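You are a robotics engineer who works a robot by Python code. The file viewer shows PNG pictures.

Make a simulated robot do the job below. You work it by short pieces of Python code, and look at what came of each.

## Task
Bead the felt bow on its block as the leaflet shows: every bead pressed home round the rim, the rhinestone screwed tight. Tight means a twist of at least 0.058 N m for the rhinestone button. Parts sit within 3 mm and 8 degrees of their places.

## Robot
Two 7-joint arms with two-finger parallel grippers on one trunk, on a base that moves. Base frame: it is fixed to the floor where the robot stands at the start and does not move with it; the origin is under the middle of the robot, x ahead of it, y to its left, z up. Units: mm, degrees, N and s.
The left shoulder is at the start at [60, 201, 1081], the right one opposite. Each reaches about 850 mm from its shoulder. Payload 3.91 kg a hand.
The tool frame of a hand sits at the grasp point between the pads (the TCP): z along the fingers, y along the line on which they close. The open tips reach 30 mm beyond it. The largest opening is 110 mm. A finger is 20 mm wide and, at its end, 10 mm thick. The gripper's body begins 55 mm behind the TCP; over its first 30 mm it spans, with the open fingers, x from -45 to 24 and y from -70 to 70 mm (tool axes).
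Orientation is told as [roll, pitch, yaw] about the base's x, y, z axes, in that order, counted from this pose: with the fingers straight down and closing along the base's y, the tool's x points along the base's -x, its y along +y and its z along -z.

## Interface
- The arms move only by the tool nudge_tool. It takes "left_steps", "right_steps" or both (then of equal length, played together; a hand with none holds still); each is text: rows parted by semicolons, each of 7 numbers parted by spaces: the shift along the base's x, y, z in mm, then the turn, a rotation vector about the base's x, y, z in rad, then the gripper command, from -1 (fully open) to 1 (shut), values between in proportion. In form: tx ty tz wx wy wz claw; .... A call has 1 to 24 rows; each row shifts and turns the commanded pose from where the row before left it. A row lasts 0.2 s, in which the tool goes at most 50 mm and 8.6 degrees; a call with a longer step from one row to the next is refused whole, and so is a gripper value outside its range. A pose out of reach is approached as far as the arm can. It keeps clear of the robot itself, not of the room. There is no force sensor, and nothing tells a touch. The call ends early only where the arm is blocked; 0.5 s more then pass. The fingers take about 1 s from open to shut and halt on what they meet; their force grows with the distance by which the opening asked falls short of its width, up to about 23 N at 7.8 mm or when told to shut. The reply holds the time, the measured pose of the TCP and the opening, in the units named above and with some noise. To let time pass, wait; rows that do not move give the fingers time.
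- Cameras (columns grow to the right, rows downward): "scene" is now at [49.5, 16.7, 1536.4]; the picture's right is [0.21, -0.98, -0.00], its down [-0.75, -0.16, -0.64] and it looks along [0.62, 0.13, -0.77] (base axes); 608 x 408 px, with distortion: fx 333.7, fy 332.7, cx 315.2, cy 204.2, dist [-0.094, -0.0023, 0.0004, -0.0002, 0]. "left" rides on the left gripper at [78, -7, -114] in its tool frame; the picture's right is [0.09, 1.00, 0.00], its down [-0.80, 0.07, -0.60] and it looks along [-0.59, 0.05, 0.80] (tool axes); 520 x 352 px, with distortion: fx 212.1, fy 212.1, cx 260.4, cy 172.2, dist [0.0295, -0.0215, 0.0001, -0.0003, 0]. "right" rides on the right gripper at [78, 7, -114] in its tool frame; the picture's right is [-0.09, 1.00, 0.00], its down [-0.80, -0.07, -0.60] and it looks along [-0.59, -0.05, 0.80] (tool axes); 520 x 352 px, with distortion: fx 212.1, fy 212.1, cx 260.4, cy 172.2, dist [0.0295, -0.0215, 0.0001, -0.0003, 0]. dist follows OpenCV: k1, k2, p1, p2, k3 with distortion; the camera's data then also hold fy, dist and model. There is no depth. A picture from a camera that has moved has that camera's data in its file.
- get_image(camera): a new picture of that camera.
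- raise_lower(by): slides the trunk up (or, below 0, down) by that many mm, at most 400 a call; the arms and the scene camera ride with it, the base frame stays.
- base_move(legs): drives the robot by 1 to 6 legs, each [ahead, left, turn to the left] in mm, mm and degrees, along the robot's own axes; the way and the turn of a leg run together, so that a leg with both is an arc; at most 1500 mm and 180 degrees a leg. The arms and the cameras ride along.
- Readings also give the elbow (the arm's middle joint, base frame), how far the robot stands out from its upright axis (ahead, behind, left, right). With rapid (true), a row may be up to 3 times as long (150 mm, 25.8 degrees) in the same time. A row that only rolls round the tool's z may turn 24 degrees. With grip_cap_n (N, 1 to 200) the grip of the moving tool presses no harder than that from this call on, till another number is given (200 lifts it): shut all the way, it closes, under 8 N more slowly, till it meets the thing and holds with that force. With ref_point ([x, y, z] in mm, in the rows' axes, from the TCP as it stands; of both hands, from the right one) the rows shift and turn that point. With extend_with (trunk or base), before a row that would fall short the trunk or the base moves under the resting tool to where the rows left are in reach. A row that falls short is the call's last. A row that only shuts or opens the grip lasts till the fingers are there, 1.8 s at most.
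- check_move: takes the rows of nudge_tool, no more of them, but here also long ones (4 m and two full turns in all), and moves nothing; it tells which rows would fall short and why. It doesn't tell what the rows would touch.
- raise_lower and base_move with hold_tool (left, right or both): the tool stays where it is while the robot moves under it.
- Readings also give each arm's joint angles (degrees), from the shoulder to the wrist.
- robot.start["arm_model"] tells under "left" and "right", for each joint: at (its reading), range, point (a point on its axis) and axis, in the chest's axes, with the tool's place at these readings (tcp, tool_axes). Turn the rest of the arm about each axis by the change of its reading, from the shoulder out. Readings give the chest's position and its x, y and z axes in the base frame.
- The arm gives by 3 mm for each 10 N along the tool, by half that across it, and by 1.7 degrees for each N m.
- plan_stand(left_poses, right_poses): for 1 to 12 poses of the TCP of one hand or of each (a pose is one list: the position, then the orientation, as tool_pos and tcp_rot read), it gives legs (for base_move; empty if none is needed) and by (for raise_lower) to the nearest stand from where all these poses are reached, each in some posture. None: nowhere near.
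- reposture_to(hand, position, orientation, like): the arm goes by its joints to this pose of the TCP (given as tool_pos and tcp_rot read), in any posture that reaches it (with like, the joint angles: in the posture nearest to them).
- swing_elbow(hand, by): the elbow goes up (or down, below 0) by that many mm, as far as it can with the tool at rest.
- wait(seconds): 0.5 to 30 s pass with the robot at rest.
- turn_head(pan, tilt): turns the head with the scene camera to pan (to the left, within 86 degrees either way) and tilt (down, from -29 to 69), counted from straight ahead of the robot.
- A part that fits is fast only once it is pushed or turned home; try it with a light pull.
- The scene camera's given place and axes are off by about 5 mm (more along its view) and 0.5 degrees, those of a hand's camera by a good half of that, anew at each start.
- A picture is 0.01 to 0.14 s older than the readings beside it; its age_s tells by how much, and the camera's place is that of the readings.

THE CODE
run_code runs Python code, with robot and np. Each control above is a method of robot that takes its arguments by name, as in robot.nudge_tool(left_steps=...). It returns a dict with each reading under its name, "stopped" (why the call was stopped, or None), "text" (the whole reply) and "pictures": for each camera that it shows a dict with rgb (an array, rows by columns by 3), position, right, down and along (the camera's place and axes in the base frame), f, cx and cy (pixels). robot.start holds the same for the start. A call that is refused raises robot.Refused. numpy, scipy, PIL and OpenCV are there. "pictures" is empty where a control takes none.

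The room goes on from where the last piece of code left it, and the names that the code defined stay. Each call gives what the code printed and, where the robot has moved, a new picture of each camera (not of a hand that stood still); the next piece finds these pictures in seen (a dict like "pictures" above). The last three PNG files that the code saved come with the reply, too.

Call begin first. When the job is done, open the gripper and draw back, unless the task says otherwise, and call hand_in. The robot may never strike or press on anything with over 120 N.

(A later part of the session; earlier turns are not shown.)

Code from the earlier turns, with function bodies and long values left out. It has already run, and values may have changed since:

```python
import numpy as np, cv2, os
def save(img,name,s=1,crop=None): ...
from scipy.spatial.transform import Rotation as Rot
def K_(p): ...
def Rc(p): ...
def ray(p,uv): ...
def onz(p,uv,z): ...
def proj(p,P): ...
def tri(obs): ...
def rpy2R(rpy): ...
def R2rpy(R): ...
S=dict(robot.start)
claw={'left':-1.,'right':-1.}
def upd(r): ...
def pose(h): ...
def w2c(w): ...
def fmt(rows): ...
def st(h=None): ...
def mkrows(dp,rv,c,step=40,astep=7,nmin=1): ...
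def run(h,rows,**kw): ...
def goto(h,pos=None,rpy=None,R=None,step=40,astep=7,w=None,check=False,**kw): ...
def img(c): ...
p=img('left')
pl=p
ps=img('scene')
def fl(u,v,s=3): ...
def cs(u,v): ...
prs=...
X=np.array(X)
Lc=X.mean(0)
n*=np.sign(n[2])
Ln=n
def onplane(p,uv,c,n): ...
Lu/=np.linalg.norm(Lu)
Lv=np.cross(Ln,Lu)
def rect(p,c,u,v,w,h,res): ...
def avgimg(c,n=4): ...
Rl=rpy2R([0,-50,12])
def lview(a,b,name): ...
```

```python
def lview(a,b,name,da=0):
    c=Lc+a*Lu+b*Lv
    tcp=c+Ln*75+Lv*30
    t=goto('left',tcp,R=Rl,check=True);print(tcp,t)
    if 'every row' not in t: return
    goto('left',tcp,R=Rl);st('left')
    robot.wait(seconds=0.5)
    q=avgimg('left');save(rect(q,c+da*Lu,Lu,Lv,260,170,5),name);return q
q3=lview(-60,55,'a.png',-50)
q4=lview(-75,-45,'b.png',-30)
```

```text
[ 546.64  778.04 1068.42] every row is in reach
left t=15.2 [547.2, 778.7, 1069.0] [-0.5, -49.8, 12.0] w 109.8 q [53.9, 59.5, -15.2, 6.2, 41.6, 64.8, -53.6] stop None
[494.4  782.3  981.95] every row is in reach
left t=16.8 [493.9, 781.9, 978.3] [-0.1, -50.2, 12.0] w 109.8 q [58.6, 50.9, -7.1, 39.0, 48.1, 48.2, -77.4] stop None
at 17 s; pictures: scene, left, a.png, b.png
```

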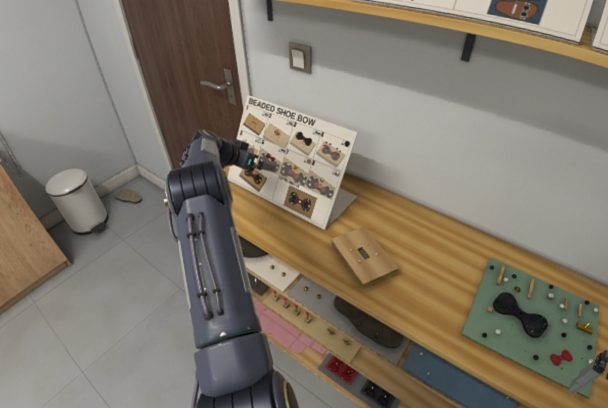

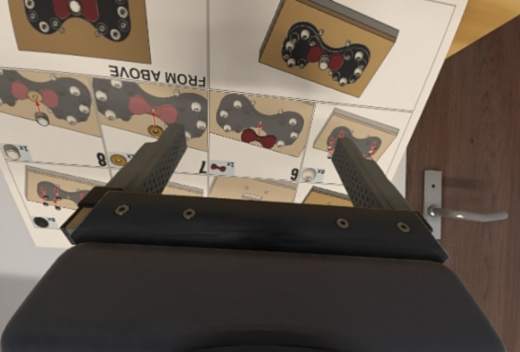

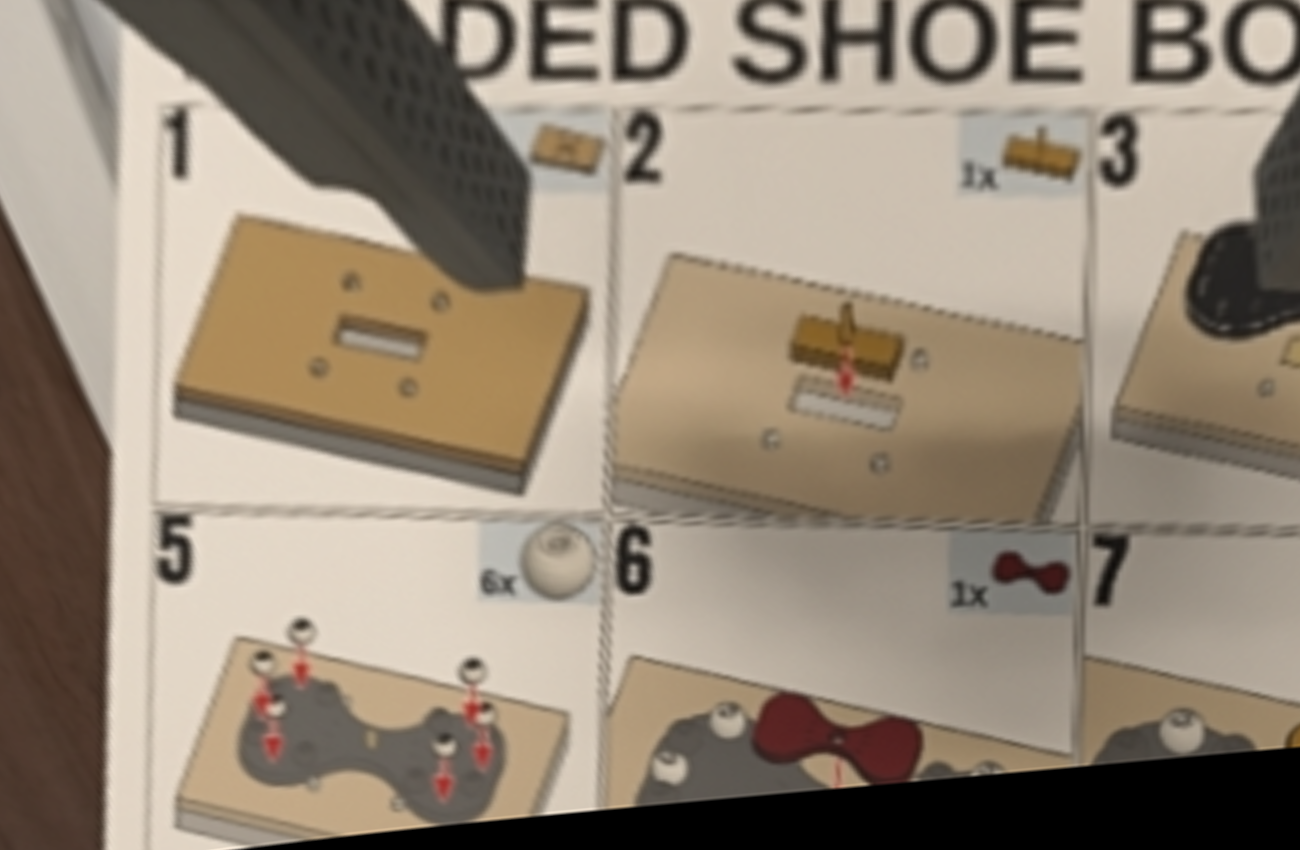

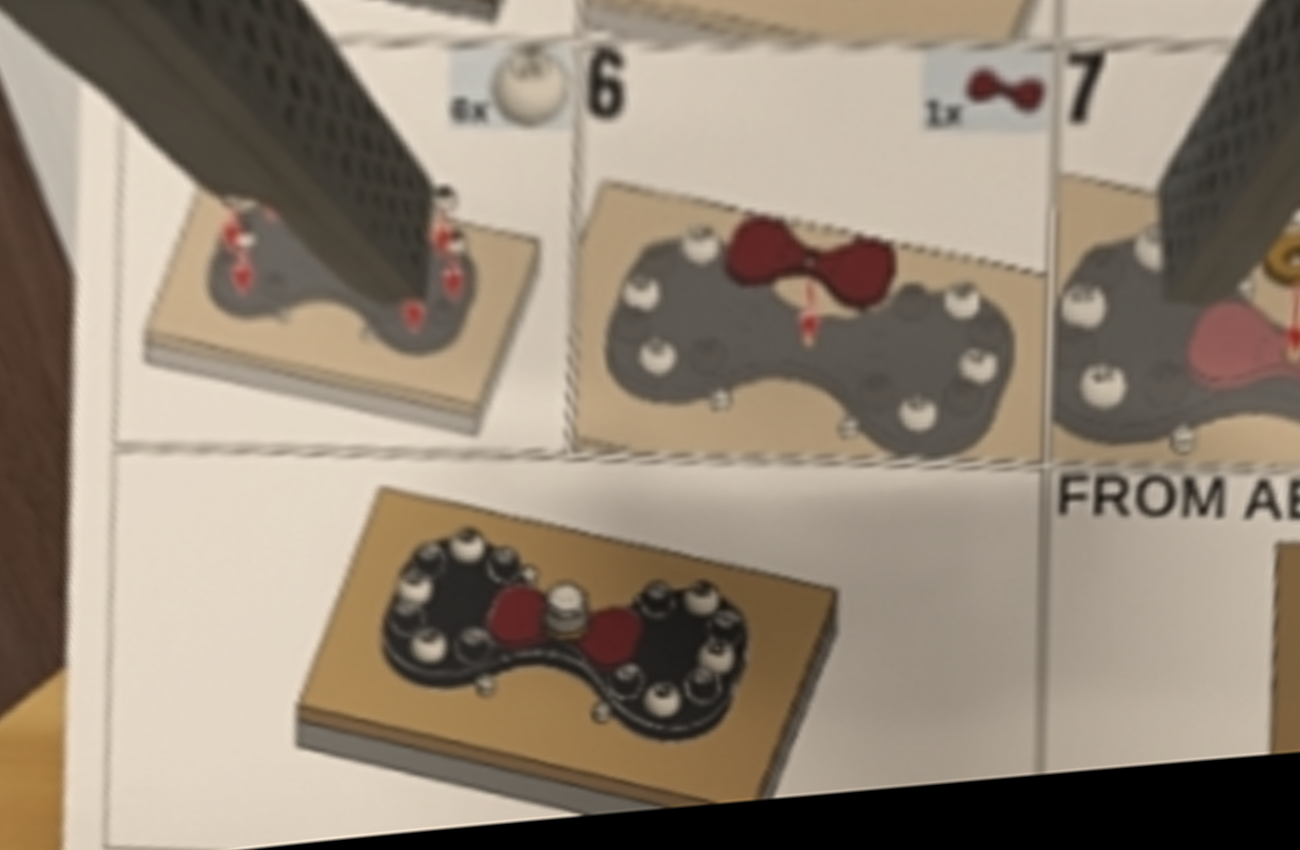

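```python
goto('left',[440,600,1030],rpy=[0,-25,10])
goto('left',[560,370,960],rpy=[0,0,10]); st('left')
upd(robot.turn_head(pan=8,tilt=50))
goto('right',[690,-50,980],rpy=[0,0,9]); st('right')
robot.wait(seconds=0.5)
a=avgimg('left');b=avgimg('right')
save(a['rgb'][:210][::-1,::-1],'a.png',3);save(b['rgb'][:210][::-1,::-1],'b.png',3)
```

```text
left t=20.9 [560.7, 372.8, 954.0] [-0.1, 0.0, 10.1] w 109.8 q [-3.0, 45.9, -33.0, 69.8, 4.9, 62.2, -11.9] stop None
right t=24.7 [688.1, -52.6, 982.5] [-0.1, -0.3, 8.8] w 109.8 q [-15.7, 84.3, 4.0, 2.3, -23.6, 98.2, 5.0] stop None
at 25 s; pictures: scene, right, left, a.png, b.png
```

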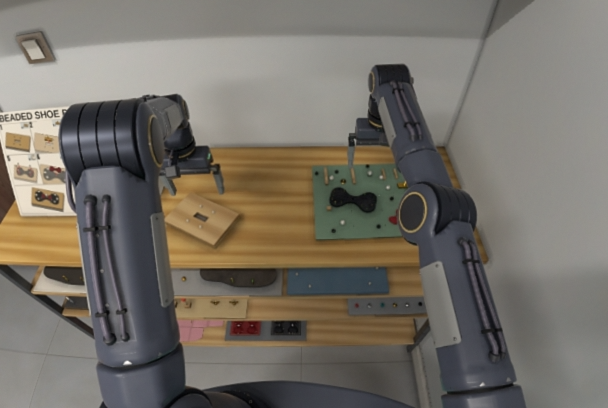

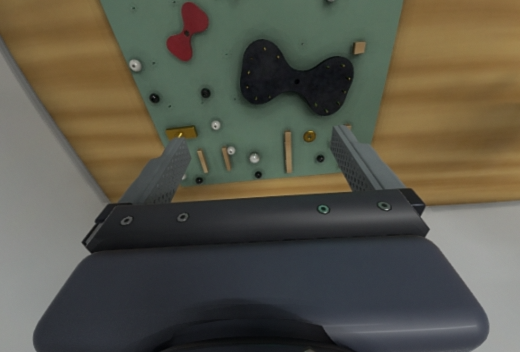

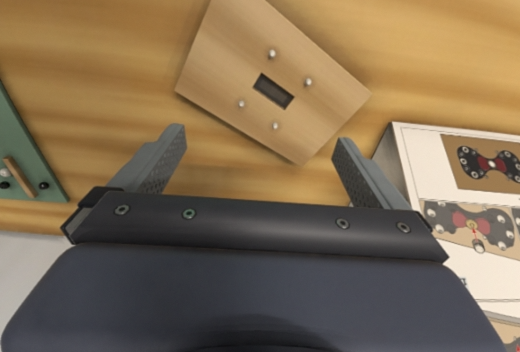

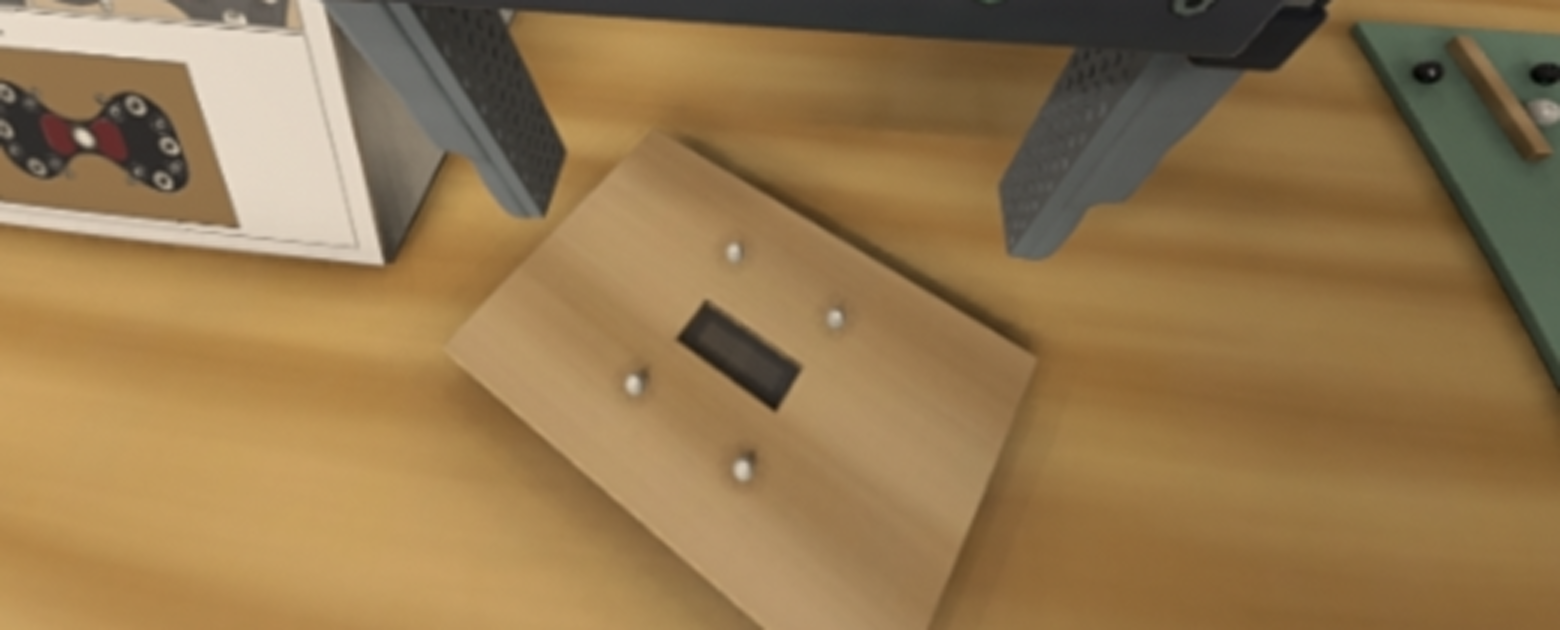

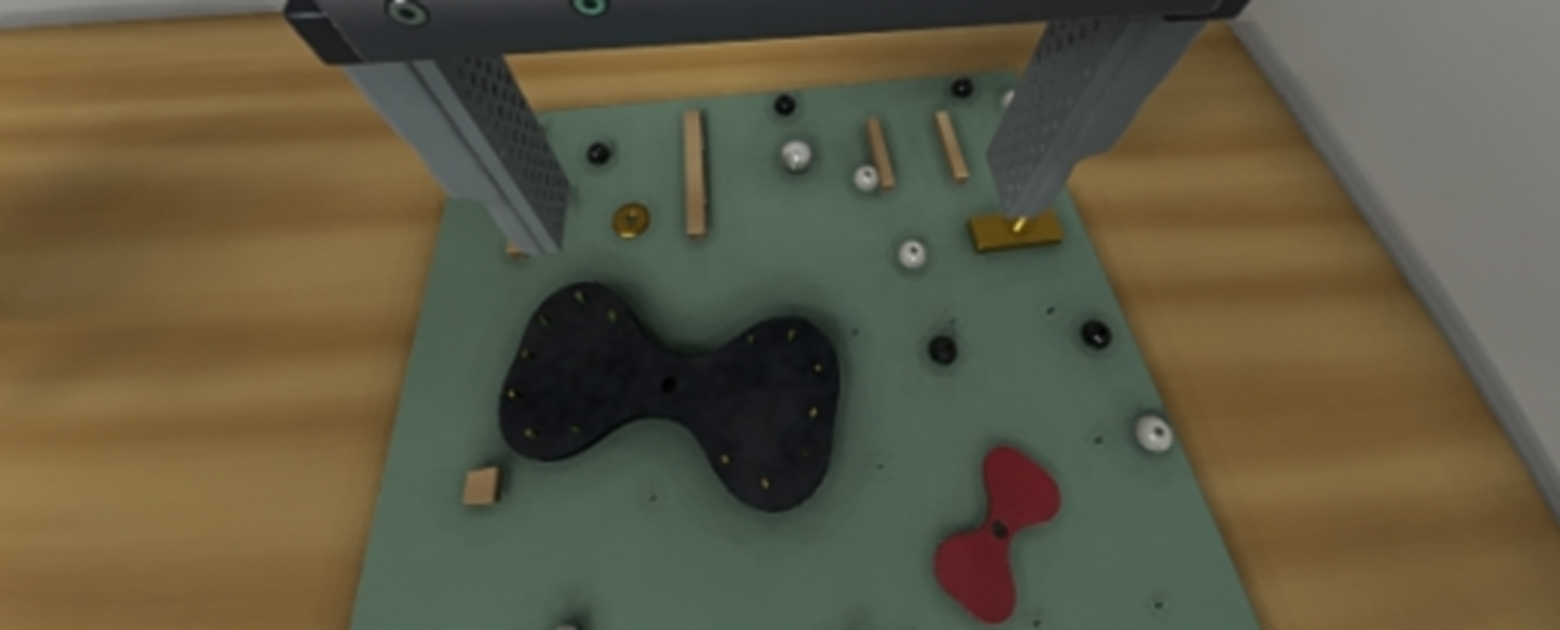

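```python
for uv in [(962,88),(785,104),(598,153),(1020,232),(1153,433),(998,530),(669,385)]:
    u=(519-((uv[0]+.5)/3-.5),209-((uv[1]+.5)/3-.5)); print(uv,onz(b,u,815))
print(robot.plan_stand(right_poses=[[830,-170,840,0,0,9],[800,80,840,0,0,9],[540,370,860,0,0,9],[560,-200,840,0,0,9]]))
goto('right',[400,-170,1020],rpy=[0,0,9])
goto('left',[330,230,1020],rpy=[0,0,9]);robot.wait(seconds=0.5)
a=img('left');b2=img('right');st();print(S['stands out'])
save(a['rgb'][:210],'a.png',3);save(b2['rgb'][:210],'b.png',3)
```

```text
(962, 88) [ 839.27 -148.42  815.  ]
(785, 104) [821.42 -49.84 815.  ]
(598, 153) [782.9   45.46 815.  ]
(1020, 232) [ 751.85 -166.19  815.  ]
(1153, 433) [ 667.56 -203.92  815.  ]
(998, 530) [ 631.07 -138.29  815.  ]
(669, 385) [672.47 -10.3  815.  ]
{'stopped': None, 'text': 'legs: [[150.0, 75.0, 0.0], [0.0, 0.0, 30.0]]\nby: 0.0', 'legs': [[150.0, 75.0, 0.0], [0.0, 0.0, 30.0]], 'by': 0.0, 'pictures': {}}
left t=29.7 [331.0, 228.7, 1027.3] [-0.1, -0.1, 9.0] w 109.8 q [-45.7, 4.5, -41.9, 123.0, -20.5, 56.7, 24.6] stop None
right t=29.7 [397.0, -169.5, 1020.8] [0.0, -0.1, 9.2] w 109.8 q [-8.6, 17.6, 5.4, 111.5, -25.0, 58.4, 19.2] stop None
[450.0, 287.0, 363.0, 366.0]
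at 30 s; pictures: scene, right, left, a.png, b.png
```

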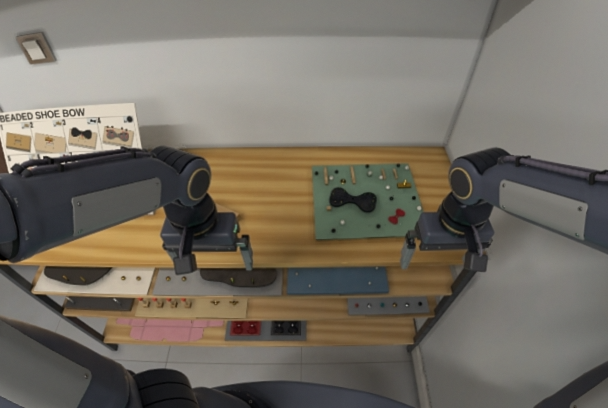

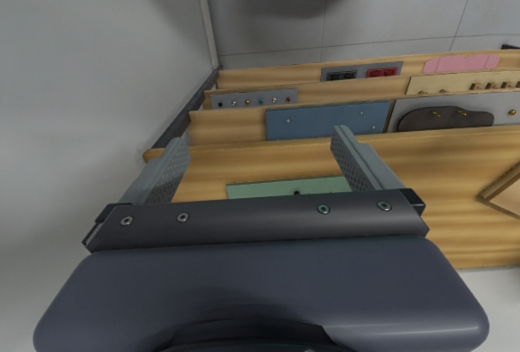

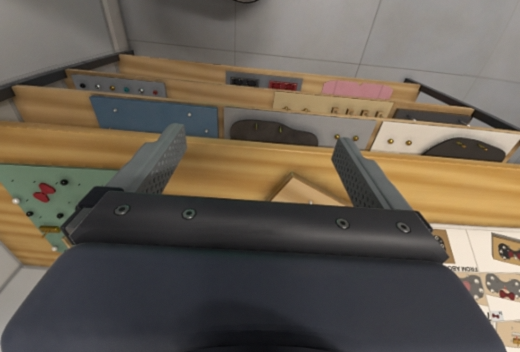

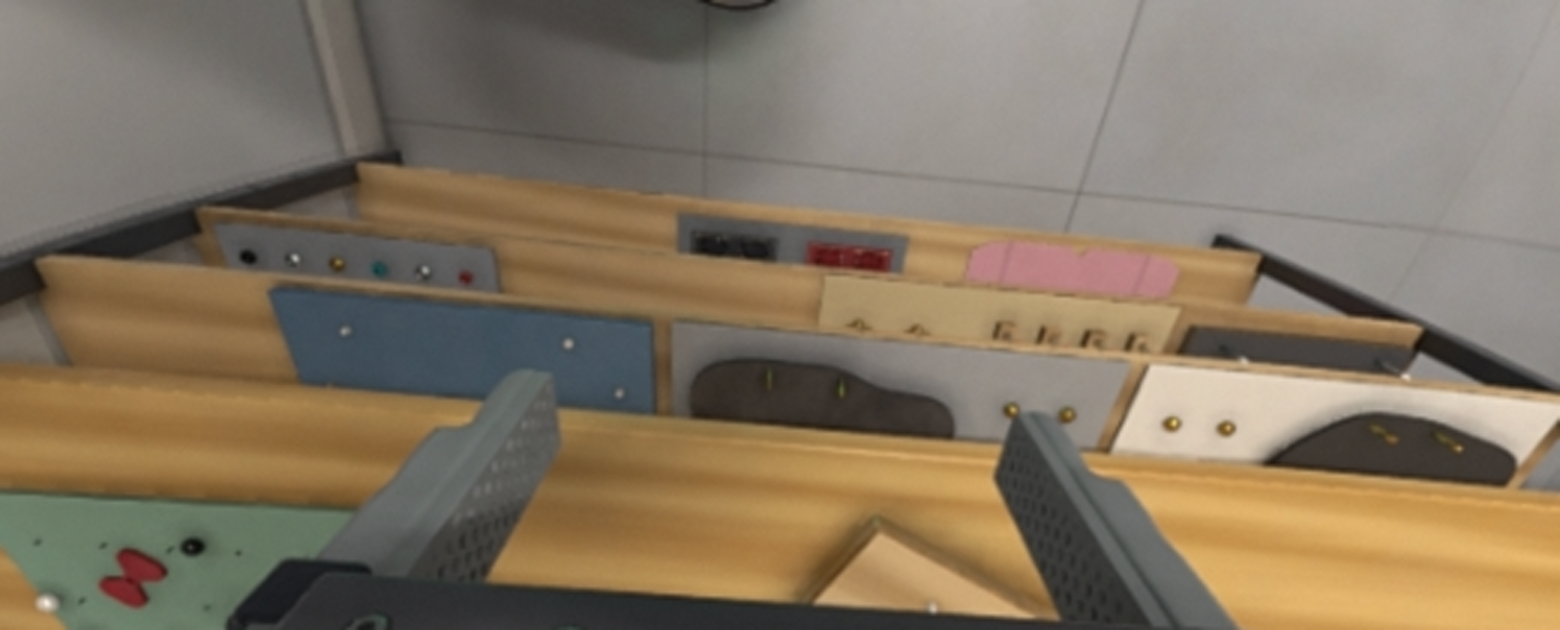

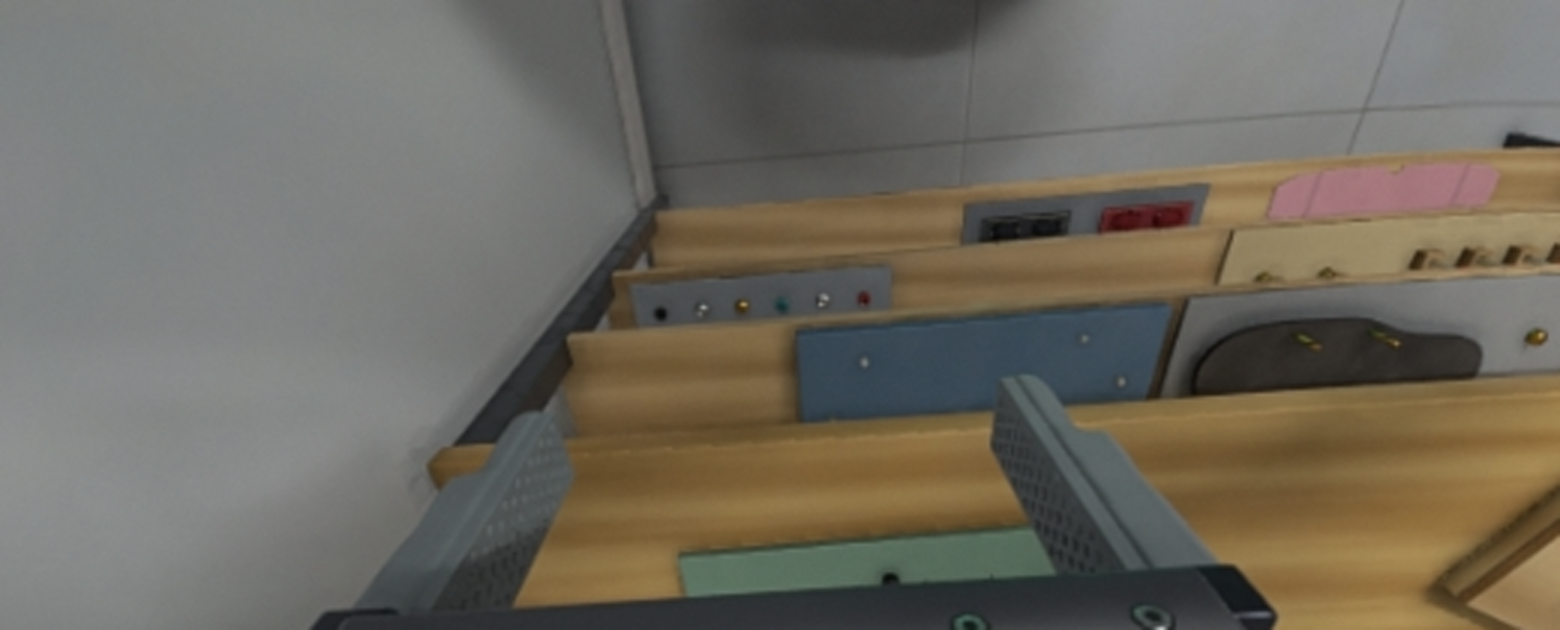

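```python
r=robot.get_image(camera='left');print(r.keys())
print(tri([(a,(358/3,163/3)),(b2,(656/3,211/3))]),tri([(a,(36/3,258/3)),(b2,(568/3,335/3))]))
upd(robot.wait(seconds=0.5));st()
goto('left',[400,230,1020],rpy=[0,20,9]);upd(robot.wait(seconds=0.5));st('left')
a1=img('left')
goto('left',[400,30,1020],rpy=[0,20,9]) if False else None
goto('right',[420,-150,1020],rpy=[0,20,9]);upd(robot.wait(seconds=0.5));st('right')
b1=img('right')
save(a1['rgb'][:210],'a.png',3);save(b1['rgb'][:210],'b.png',3)
```

```text
dict_keys(['stopped', 'text', 'taken', 'pictures'])
(array([ 536.32, -347.43,   97.36]), [array([-0.2, -1.1]), array([0.2, 1. ])]) (array([ 532.67, -343.02,  604.4 ]), [array([-0.3, -1.5]), array([0.3, 1.4])])
left t=30.7 [331.3, 229.0, 1027.3] [0.0, 0.1, 9.0] w 109.8 q [-45.5, 4.6, -41.9, 122.8, -20.2, 56.8, 24.3] stop None
right t=30.7 [396.8, -169.6, 1020.9] [0.0, -0.2, 9.2] w 109.8 q [-8.6, 17.5, 5.4, 111.6, -25.0, 58.4, 19.2] stop None
left t=32.2 [397.9, 232.7, 1019.5] [0.1, 20.0, 9.0] w 109.8 q [-30.5, 30.1, -40.5, 97.7, 0.3, 76.2, 3.5] stop None
right t=33.7 [420.8, -151.2, 1018.9] [0.5, 20.1, 8.7] w 109.8 q [-9.4, 33.3, 5.5, 92.0, -18.7, 81.4, 16.8] stop None
at 34 s; pictures: scene, right, left, a.png, b.png
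```

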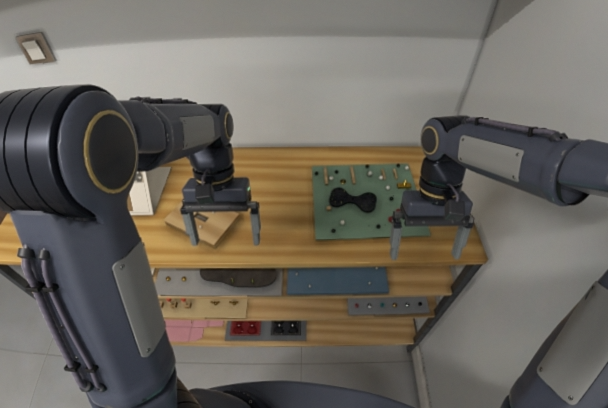

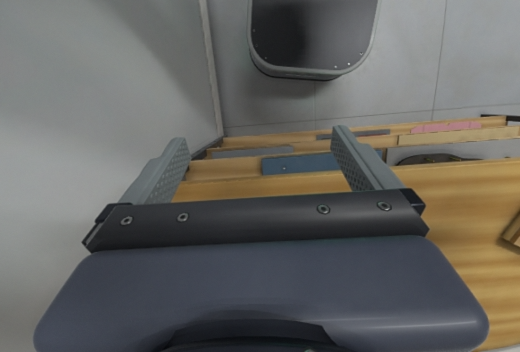

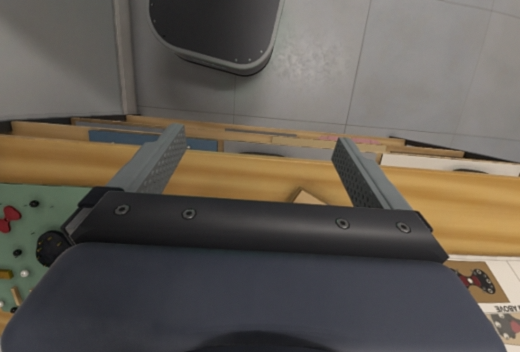

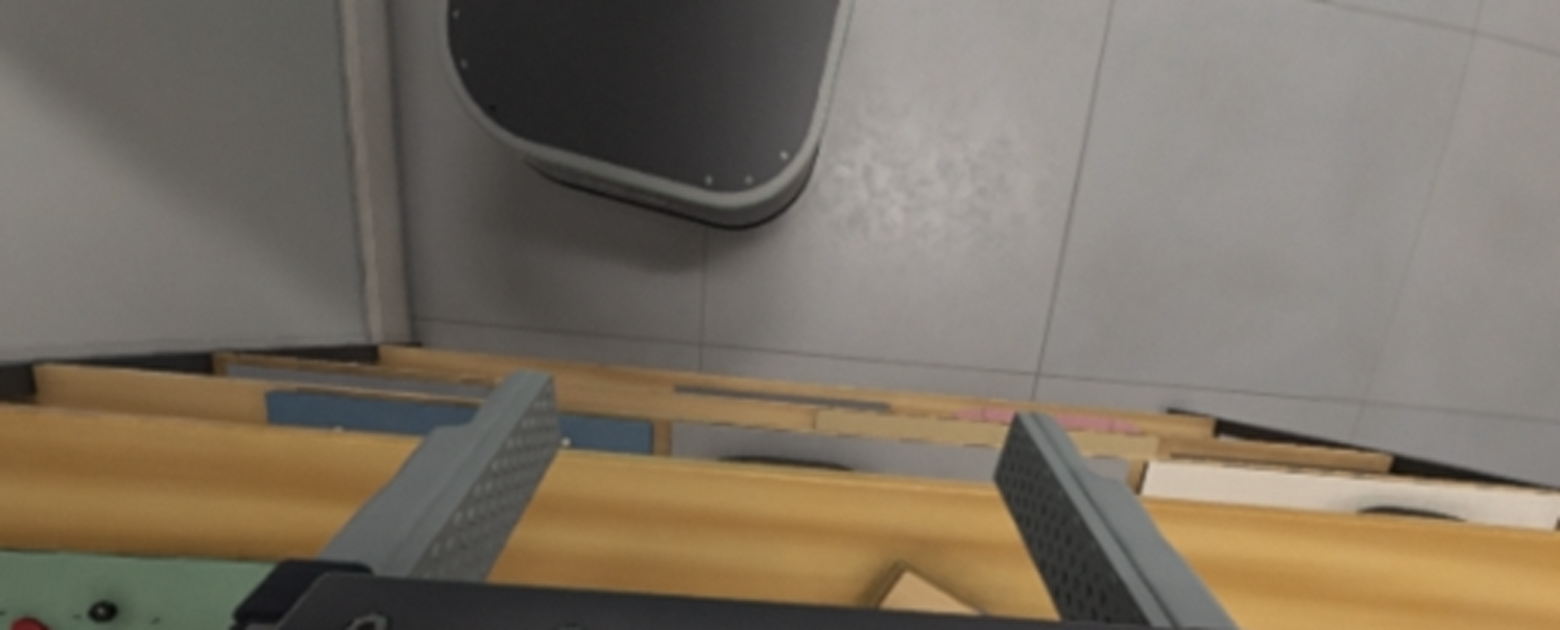

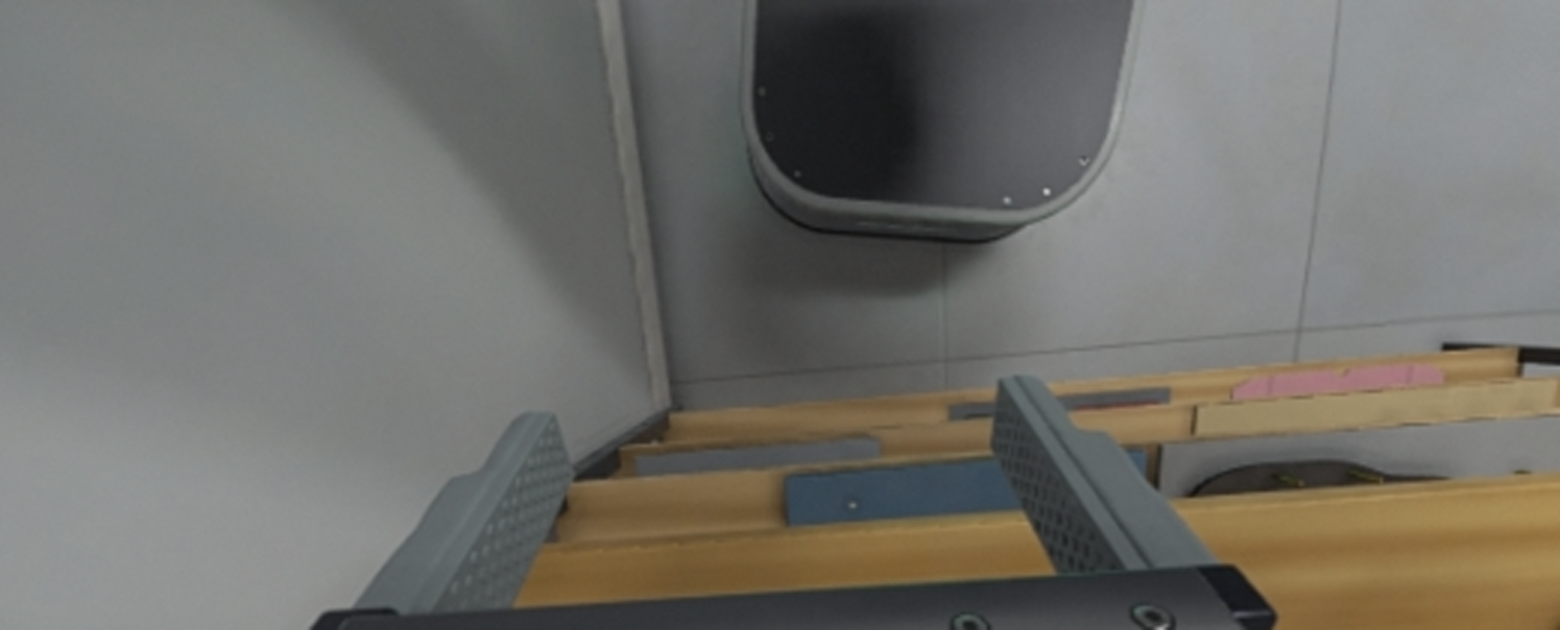

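```python
print(tri([(a1,(709/3,180/3)),(b1,(1007/3,201/3))]),tri([(a1,(784/3,155/3)),(b1,(1084/3,161/3))]))
for z in (250,30):
  print(z,onz(b1,(920/3,224/3),z),onz(b1,(900/3,237/3),z),onz(a1,(735/3,228/3),z))
```

```text
(array([203.74, 114.11, 214.19]), [array([-0. ,  0.3]), array([ 0. , -0.3])]) (array([152.28, 203.16, 218.59]), [array([-0.1,  0.3]), array([ 0.1, -0.3])])
250 [244.75  -2.21 250.  ] [261.58 -25.9  250.  ] [255.23 162.01 250.  ]
30 [210.47  34.28  30.  ] [231.41   4.8   30.  ] [228.24 147.66  30.  ]
at 34 s; pictures: none, as the robot has not moved
```

```python
goto('left',[370,260,1030],rpy=[0,0,0]);goto('right',[400,-150,1030],rpy=[0,0,0])
r=upd(robot.base_move(legs=[[0,40,9],[110,50,0]]));print(r['text'])
```

```text
time: 38.8
left_tool_pos: [424.6, 415.9, 1029.3]
left_tcp_rot: [-0.3, -0.2, 8.7]
left_width: 109.8
left_joint angles: [-38.9, 10.7, -43.6, 115.0, -14.9, 56.5, 3.9]
left_elbow: [162.1, 397.0, 1402.2]
right_tool_pos: [515.6, 20.9, 1029.6]
right_tcp_rot: [-0.4, 0.4, 8.9]
right_width: 109.8
right_joint angles: [-13.6, 18.9, 4.2, 109.2, -24.0, 60.9, 31.1]
right_elbow: [306.7, -155.3, 1389.9]
trunk travel left (down, up): [-525.0, 65.0]
robot x, y, heading: [99.2, 105.5, 8.6]
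stands out: [455.0, 287.0, 336.0, 356.0]
chest position: [100.4, 105.3, 1080.3]
chest axes: [[0.9883, 0.1528, -0.0018], [-0.1528, 0.9883, -0.0002], [0.0018, 0.0005, 1.0]]
head pan, tilt: [8.1, 50.0]
at 39 s; pictures: scene, right, left
```

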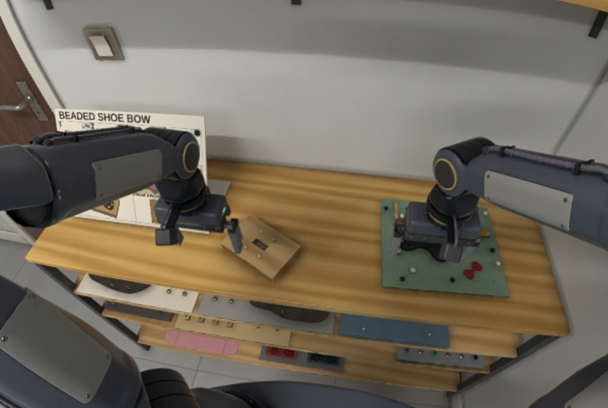

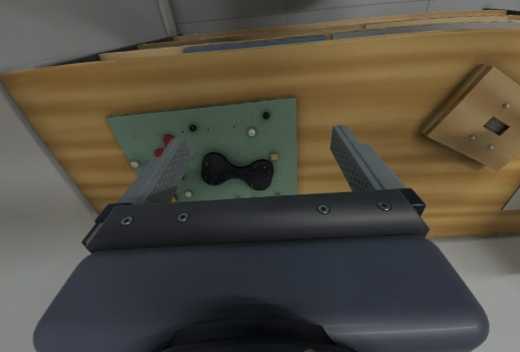

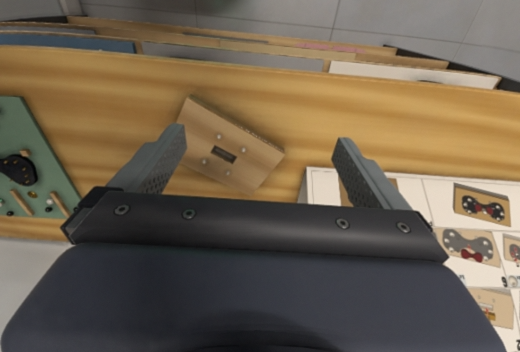

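```python
r=upd(robot.base_move(legs=[[58,0,0]]));print(r['text'])
upd(robot.turn_head(pan=0,tilt=58))
upd(robot.wait(seconds=0.5))
goto('right',[500,60,1030],rpy=[0,30,9]);upd(robot.wait(seconds=0.5));st('right')
b1=img('right');save(b1['rgb'][:210],'b.png',3)
```

```text
time: 40.4
left_tool_pos: [482.4, 424.6, 1029.1]
left_tcp_rot: [-0.3, -0.3, 8.7]
left_width: 109.8
left_joint angles: [-38.9, 10.6, -43.6, 115.0, -14.9, 56.5, 4.0]
left_elbow: [222.0, 404.8, 1405.1]
right_tool_pos: [573.1, 27.9, 1030.9]
right_tcp_rot: [-0.4, 0.3, 8.8]
right_width: 109.8
right_joint angles: [-13.6, 18.9, 4.2, 109.3, -24.0, 60.9, 31.1]
right_elbow: [364.5, -140.8, 1389.0]
trunk travel left (down, up): [-525.0, 65.0]
robot x, y, heading: [153.6, 112.3, 8.6]
stands out: [454.0, 287.0, 337.0, 356.0]
chest position: [157.3, 114.8, 1081.5]
chest axes: [[0.9883, 0.1528, -0.0013], [-0.1528, 0.9883, -0.0002], [0.0012, 0.0004, 1.0]]
head pan, tilt: [8.1, 50.0]
right t=44.1 [499.9, 60.5, 1028.7] [-0.2, 29.9, 8.9] w 109.8 q [-14.4, 29.3, 7.1, 103.0, -9.0, 83.3, 30.9] stop None
at 44 s; pictures: scene, right, left, b.png
```

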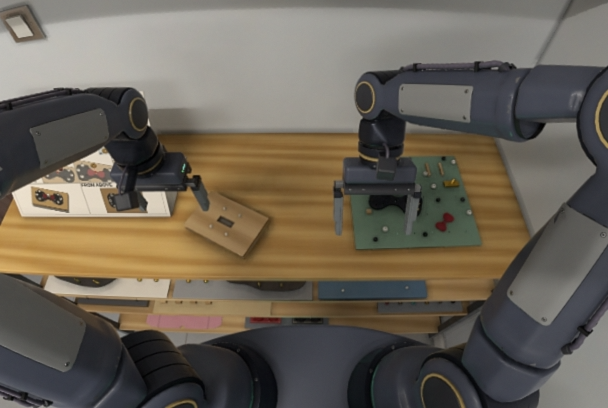

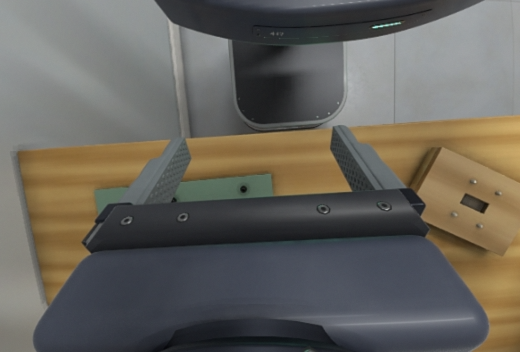

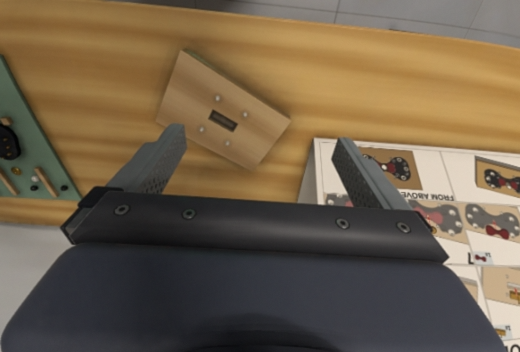

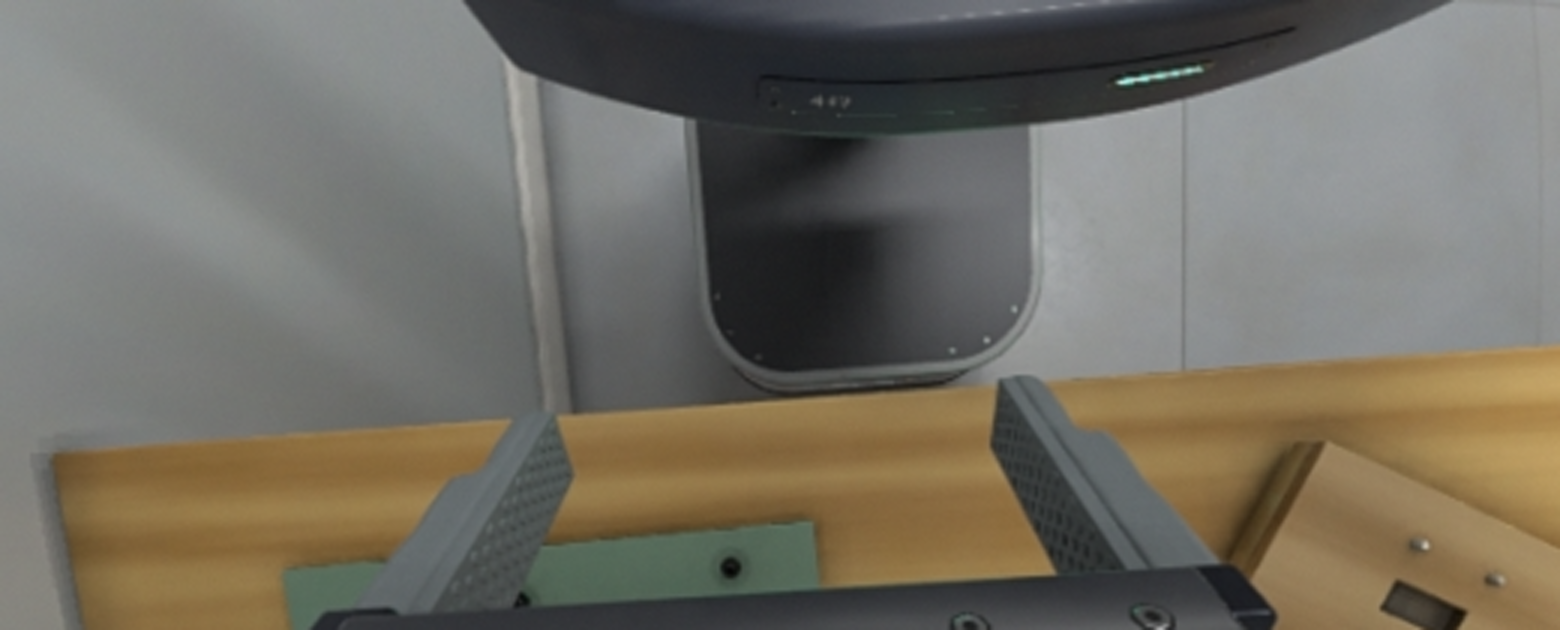

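```python
goto('right',[660,-50,960],rpy=[0,0,9]);st('right')
for i in range(4):
    upd(robot.wait(seconds=0.5));st('right')
for i in range(4):
    run('right',[[0,0,0,0,0,0,-1]]);st('right')
for i in range(6):
    run('right',[[0.5,0,0,0,0,0,-1]]);st('right')
for i in range(6):
    run('right',[[0,0.5,0,0,0,0,-1]]);st('right')
for i in range(4):
    p=img('right');print(p['position'],p['along']*100,p['age_s'])
print(S['text'])
```

```text
right t=45.9 [658.6, -48.2, 962.3] [0.3, 0.3, 9.0] w 109.8 q [0.2, 30.3, -0.8, 98.9, -24.6, 53.3, 14.3] stop None
right t=46.4 [658.9, -48.4, 962.5] [0.2, 0.3, 9.0] w 109.8 q [0.2, 30.3, -0.8, 98.9, -24.6, 53.4, 14.3] stop None
right t=46.9 [658.8, -48.4, 962.5] [0.2, 0.3, 9.0] w 109.8 q [0.2, 30.3, -0.8, 98.9, -24.6, 53.4, 14.3] stop None
right t=47.4 [658.8, -48.4, 962.5] [0.2, 0.3, 9.0] w 109.8 q [0.2, 30.3, -0.8, 98.9, -24.6, 53.4, 14.3] stop None
right t=48.0 [658.8, -48.4, 962.5] [0.2, 0.3, 9.0] w 109.8 q [0.2, 30.3, -0.8, 98.9, -24.6, 53.4, 14.3] stop None
right t=48.2 [658.8, -48.4, 962.5] [0.2, 0.3, 9.0] w 109.8 q [0.2, 30.3, -0.8, 98.9, -24.6, 53.4, 14.3] stop None
right t=48.5 [658.8, -48.4, 962.5] [0.2, 0.3, 9.0] w 109.8 q [0.2, 30.3, -0.8, 98.9, -24.6, 53.4, 14.3] stop None
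right t=48.8 [658.8, -48.4, 962.5] [0.2, 0.3, 9.0] w 109.8 q [0.2, 30.3, -0.8, 98.9, -24.6, 53.4, 14.3] stop None
right t=49.1 [658.8, -48.3, 962.5] [0.2, 0.3, 9.0] w 109.8 q [0.2, 30.3, -0.8, 98.9, -24.6, 53.4, 14.3] stop None
right t=49.6 [661.0, -49.3, 960.5] [0.1, 0.4, 9.0] w 109.8 q [0.2, 30.5, -0.8, 98.7, -24.6, 53.4, 14.3] stop None
right t=50.0 [661.0, -49.8, 961.6] [0.2, 0.4, 9.0] w 109.8 q [0.3, 30.4, -0.8, 98.7, -24.6, 53.4, 14.1] stop None
right t=50.5 [660.6, -49.9, 960.8] [0.1, 0.4, 9.0] w 109.8 q [0.4, 30.6, -0.8, 98.5, -24.6, 53.4, 14.1] stop None
right t=51.0 [663.3, -51.4, 962.0] [0.2, 0.4, 9.0] w 109.8 q [0.5, 30.7, -0.8, 98.3, -24.5, 53.5, 13.8] stop None
right t=51.3 [663.2, -51.4, 961.9] [0.2, 0.4, 9.0] w 109.8 q [0.5, 30.7, -0.8, 98.3, -24.5, 53.5, 13.9] stop None
right t=51.6 [663.3, -51.4, 962.2] [0.2, 0.4, 9.0] w 109.8 q [0.5, 30.7, -0.8, 98.2, -24.5, 53.5, 13.8] stop None
right t=52.3 [664.0, -49.8, 959.1] [0.1, 0.4, 9.0] w 109.8 q [0.4, 30.9, -0.8, 98.1, -24.5, 53.5, 14.0] stop None
right t=53.0 [663.7, -48.5, 960.6] [0.1, 0.4, 9.0] w 109.8 q [0.2, 30.9, -0.8, 98.0, -24.5, 53.6, 14.1] stop None
right t=53.5 [662.8, -47.6, 961.7] [0.1, 0.4, 8.9] w 109.8 q [0.1, 31.0, -0.8, 98.1, -24.5, 53.6, 14.3] stop None
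right t=53.9 [662.7, -47.5, 961.8] [0.1, 0.4, 9.0] w 109.8 q [0.1, 31.0, -0.8, 98.1, -24.5, 53.6, 14.3] stop None
right t=54.2 [662.6, -47.5, 962.0] [0.1, 0.4, 9.0] w 109.8 q [0.1, 30.9, -0.8, 98.1, -24.5, 53.6, 14.2] stop None
right t=54.5 [662.7, -47.5, 962.0] [0.1, 0.4, 9.0] w 109.8 q [0.1, 30.9, -0.8, 98.1, -24.5, 53.6, 14.2] stop None
[ 584.7  -55.1 1073.5] [ 58.84   4.21 -80.75] 0.043
[ 584.7  -55.1 1073.5] [ 58.84   4.21 -80.75] 0.043
[ 584.7  -55.1 1073.5] [ 58.84   4.21 -80.75] 0.043
[ 584.7  -55.1 1073.5] [ 58.84   4.21 -80.75] 0.043
taken
at 55 s; pictures: scene, right
```

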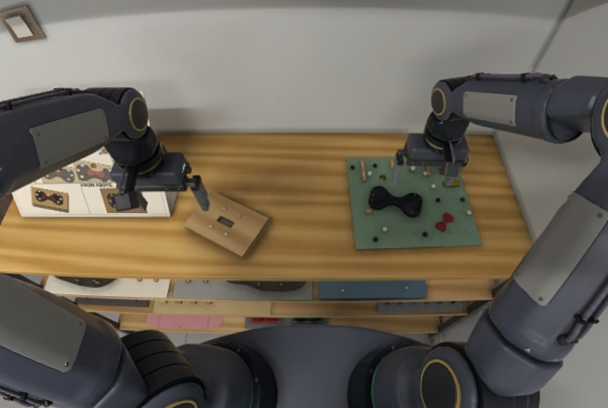

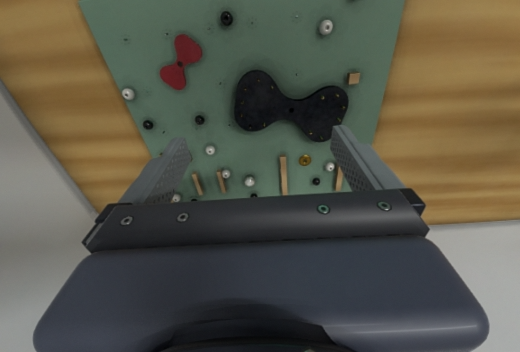

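```python
p1=img('right');p2=img('right');print(np.abs(p1['rgb'].astype(int)-p2['rgb']).mean())
def gray(p): return cv2.cvtColor(p['rgb'],cv2.COLOR_RGB2GRAY)
g0=gray(p1)
mask=np.zeros_like(g0);mask[8:120,100:390]=1;mask[120:188,195:325]=1
f0=cv2.goodFeaturesToTrack(g0,40,0.03,8,mask=mask)
X0=onz(p1,f0.reshape(-1,2),815)
from scipy.optimize import least_squares
def camshift(p):
    f1,s,_=cv2.calcOpticalFlowPyrLK(g0,gray(p),f0,None,winSize=(13,13),maxLevel=2)
    f1=f1.reshape(-1,2)
    def res(x):
        q=dict(p1);q['position']=p1['position']+x
        return (proj(q,X0)-f1).ravel()
    o=least_squares(res,np.zeros(3),loss='soft_l1',f_scale=0.2);return o.x,np.median(np.abs(o.fun))
tot=np.zeros(3)
for d in [(0,0,0),(.5,0,0),(.5,0,0),(.5,0,0),(.5,0,0),(0,.5,0),(0,.5,0),(0,.5,0),(0,.5,0),(0,0,-.5),(0,0,-.5),(0,0,-.5),(0,0,-.5),(-2,-2,2),(10,0,0),(-10,0,0),(0,10,0),(0,-10,0)]:
    r=run('right',[list(d)+[0,0,0,-1]]);tot+=d
    upd(robot.wait(seconds=0.5));p=img('right')
    print(tot,'read',p['position']-p1['position'],'img',*camshift(p),S['chest position'],S['robot x, y, heading'])
```

```text
0.8280066287878788
[0. 0. 0.] read [0. 0. 0.] img [ 0.   -0.05  0.  ] 0.043679339280188856 [157.7, 114.6, 1081.5] [153.5, 112.2, 8.6]
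[0.5 0.  0. ] read [-0.8  1.5  0.4] img [-0.21  1.07  0.21] 0.07980575593899886 [157.7, 114.6, 1081.5] [153.5, 112.2, 8.6]
[1. 0. 0.] read [ 0.6  1.6 -1.4] img [1.14 1.3  0.14] 0.1725015139109729 [157.7, 114.6, 1081.5] [153.5, 112.2, 8.6]
[1.5 0.  0. ] read [0.2 0.6 0.7] img [ 1.07  0.12 -0.21] 0.097419415766403 [157.7, 114.6, 1081.5] [153.5, 112.2, 8.6]
[2. 0. 0.] read [1.8 2.2 0.1] img [1.93 1.24 0.06] 0.14737679284138494 [157.7, 114.6, 1081.5] [153.5, 112.2, 8.6]
[2.  0.5 0. ] read [1.8 2.2 0.1] img [ 2.08  1.27 -0.26] 0.1827258540370451 [157.7, 114.6, 1081.5] [153.5, 112.2, 8.6]
[2. 1. 0.] read [ 2.6  3.1 -1.7] img [ 2.85  2.44 -0.67] 0.1722241216310465 [157.7, 114.6, 1081.5] [153.5, 112.2, 8.6]
[2.  1.5 0. ] read [ 2.6  3.  -1.7] img [ 2.63  2.33 -0.26] 0.0998758764635852 [157.7, 114.6, 1081.5] [153.5, 112.2, 8.6]
[2. 2. 0.] read [ 2.6  3.  -1.7] img [ 2.96  2.43 -0.91] 0.22669098513092933 [157.7, 114.6, 1081.5] [153.5, 112.2, 8.6]
[ 2.   2.  -0.5] read [ 2.6  3.  -1.7] img [ 2.79  2.37 -0.59] 0.1264062519069853 [157.7, 114.6, 1081.5] [153.5, 112.2, 8.6]
[ 2.  2. -1.] read [ 2.1  3.7 -1.5] img [ 2.6   2.28 -1.14] 0.13731592372766954 [157.7, 114.6, 1081.5] [153.5, 112.2, 8.6]
[ 2.   2.  -1.5] read [ 2.1  3.9 -1.7] img [ 2.46  3.37 -2.04] 0.15018974554205045 [157.7, 114.6, 1081.5] [153.5, 112.2, 8.6]
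[ 2.  2. -2.] read [ 2.1  3.9 -1.6] img [ 2.39  3.29 -1.75] 0.1077486375356358 [157.7, 114.6, 1081.5] [153.5, 112.2, 8.6]
[0. 0. 0.] read [-0.9  2.1 -0.2] img [-0.03  0.23 -0.2 ] 0.08224488132811558 [157.7, 114.6, 1081.5] [153.5, 112.2, 8.6]
[10.  0.  0.] read [11.2  1.2  0.1] img [11.43  0.57 -0.1 ] 0.11923968690763331 [157.7, 114.6, 1081.5] [153.5, 112.2, 8.6]
[0. 0. 0.] read [ 0.9  1.7 -0.2] img [1.39 1.04 0.28] 0.15419341273695863 [157.7, 114.6, 1081.5] [153.5, 112.2, 8.6]
[ 0. 10.  0.] read [-1.7 10.4  1.1] img [-0.12 11.73  0.04] 0.3086002379455266 [157.7, 114.6, 1081.5] [153.5, 112.2, 8.6]
[0. 0. 0.] read [-1.5  1.1 -0.4] img [ 0.12  0.95 -0.5 ] 0.1480965090287043 [157.7, 114.6, 1081.5] [153.5, 112.2, 8.6]
at 72 s; pictures: scene
```

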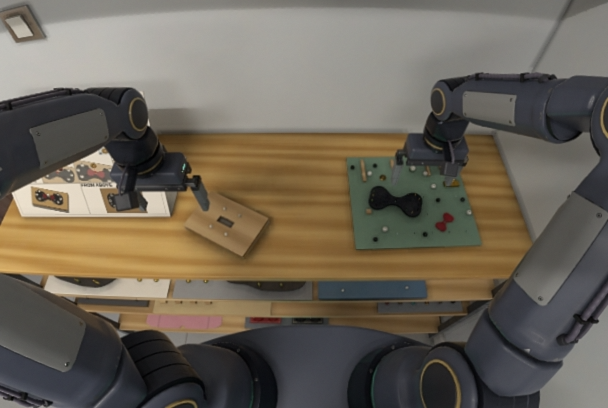

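```python
upd(robot.wait(seconds=0.5))
cmd={h:[pose(h)[0].copy(),pose(h)[1].copy()] for h in('left','right')}
def run(h,rows,**kw):
    r=None
    for i in range(0,len(rows),24):
        rr=rows[i:i+24]
        r=upd(robot.nudge_tool(**{h+'_steps':fmt(rr)},**kw))
        for x in rr:
            cmd[h][0]=cmd[h][0]+np.array(x[:3]);cmd[h][1]=Rot.from_rotvec(x[3:6]).as_matrix()@cmd[h][1]
        if r['stopped']:
            print('STOPPED',r['stopped']);upd(robot.wait(seconds=0.5));cmd[h]=list(pose(h));raise RuntimeError('stopped: '+str(r['stopped'])+r['text'])
    return r
def goto(h,pos=None,rpy=None,R=None,step=40,astep=7,w=None,check=False,settle=True,**kw):
    p,Rn=cmd[h]
    if rpy is not None: R=rpy2R(rpy)
    if R is None: R=Rn
    if pos is None: pos=p
    rv=Rot.from_matrix(R@Rn.T).as_rotvec()
    if w is not None and not check: claw[h]=w2c(w)
    rows=mkrows(np.array(pos,float)-p,rv,claw[h],step,astep)
    if check: return robot.check_move(**{h+'_steps':fmt(rows[:24])})['text']
    r=run(h,rows,**kw)
    if settle: upd(robot.wait(seconds=0.5))
    return r
def rel(h,d,**kw): return goto(h,cmd[h][0]+np.array(d,float),**kw)
def shot(h='right',n=3):
    q=avgimg(h,n);q['tp'],q['tR']=pose(h);q['cp']=cmd[h][0].copy();q['cR']=cmd[h][1].copy();q['w']=S[h+'_width'];q['h']=h;return q
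V=[]
for pos in [(790,30,885),(810,-130,885),(690,-150,885),(690,0,885)]:
    goto('right',pos,rpy=[0,0,9]);st('right');V.append(shot())
def show(q,name,s=3,crop=(0,0,520,210)):
    x0,y0,x1,y1=crop;save(q['rgb'][y0:y1,x0:x1][::-1,::-1],name,s)
show(V[0],'a.png',4,(70,0,450,205));show(V[1],'b.png',4,(70,0,450,205));show(V[3],'c.png',4,(70,0,450,205))
```

```text
right t=74.2 [791.2, 29.6, 886.2] [0.1, 0.1, 9.0] w 109.8 q [-2.4, 59.4, -0.2, 63.2, -22.9, 60.2, 14.1] stop None
right t=76.7 [810.7, -128.8, 884.1] [0.2, 0.1, 9.0] w 109.8 q [13.7, 56.1, 1.3, 59.0, -23.2, 62.1, -2.8] stop None
right t=78.5 [688.1, -147.9, 884.1] [0.1, -0.2, 9.0] w 109.8 q [15.5, 38.5, -1.8, 93.4, -25.8, 44.8, 0.9] stop None
right t=80.3 [688.2, 1.8, 883.4] [0.1, -0.2, 9.0] w 109.8 q [-2.5, 45.1, -1.6, 93.0, -27.0, 45.4, 20.9] stop None
at 80 s; pictures: scene, right, a.png, b.png, c.png
```

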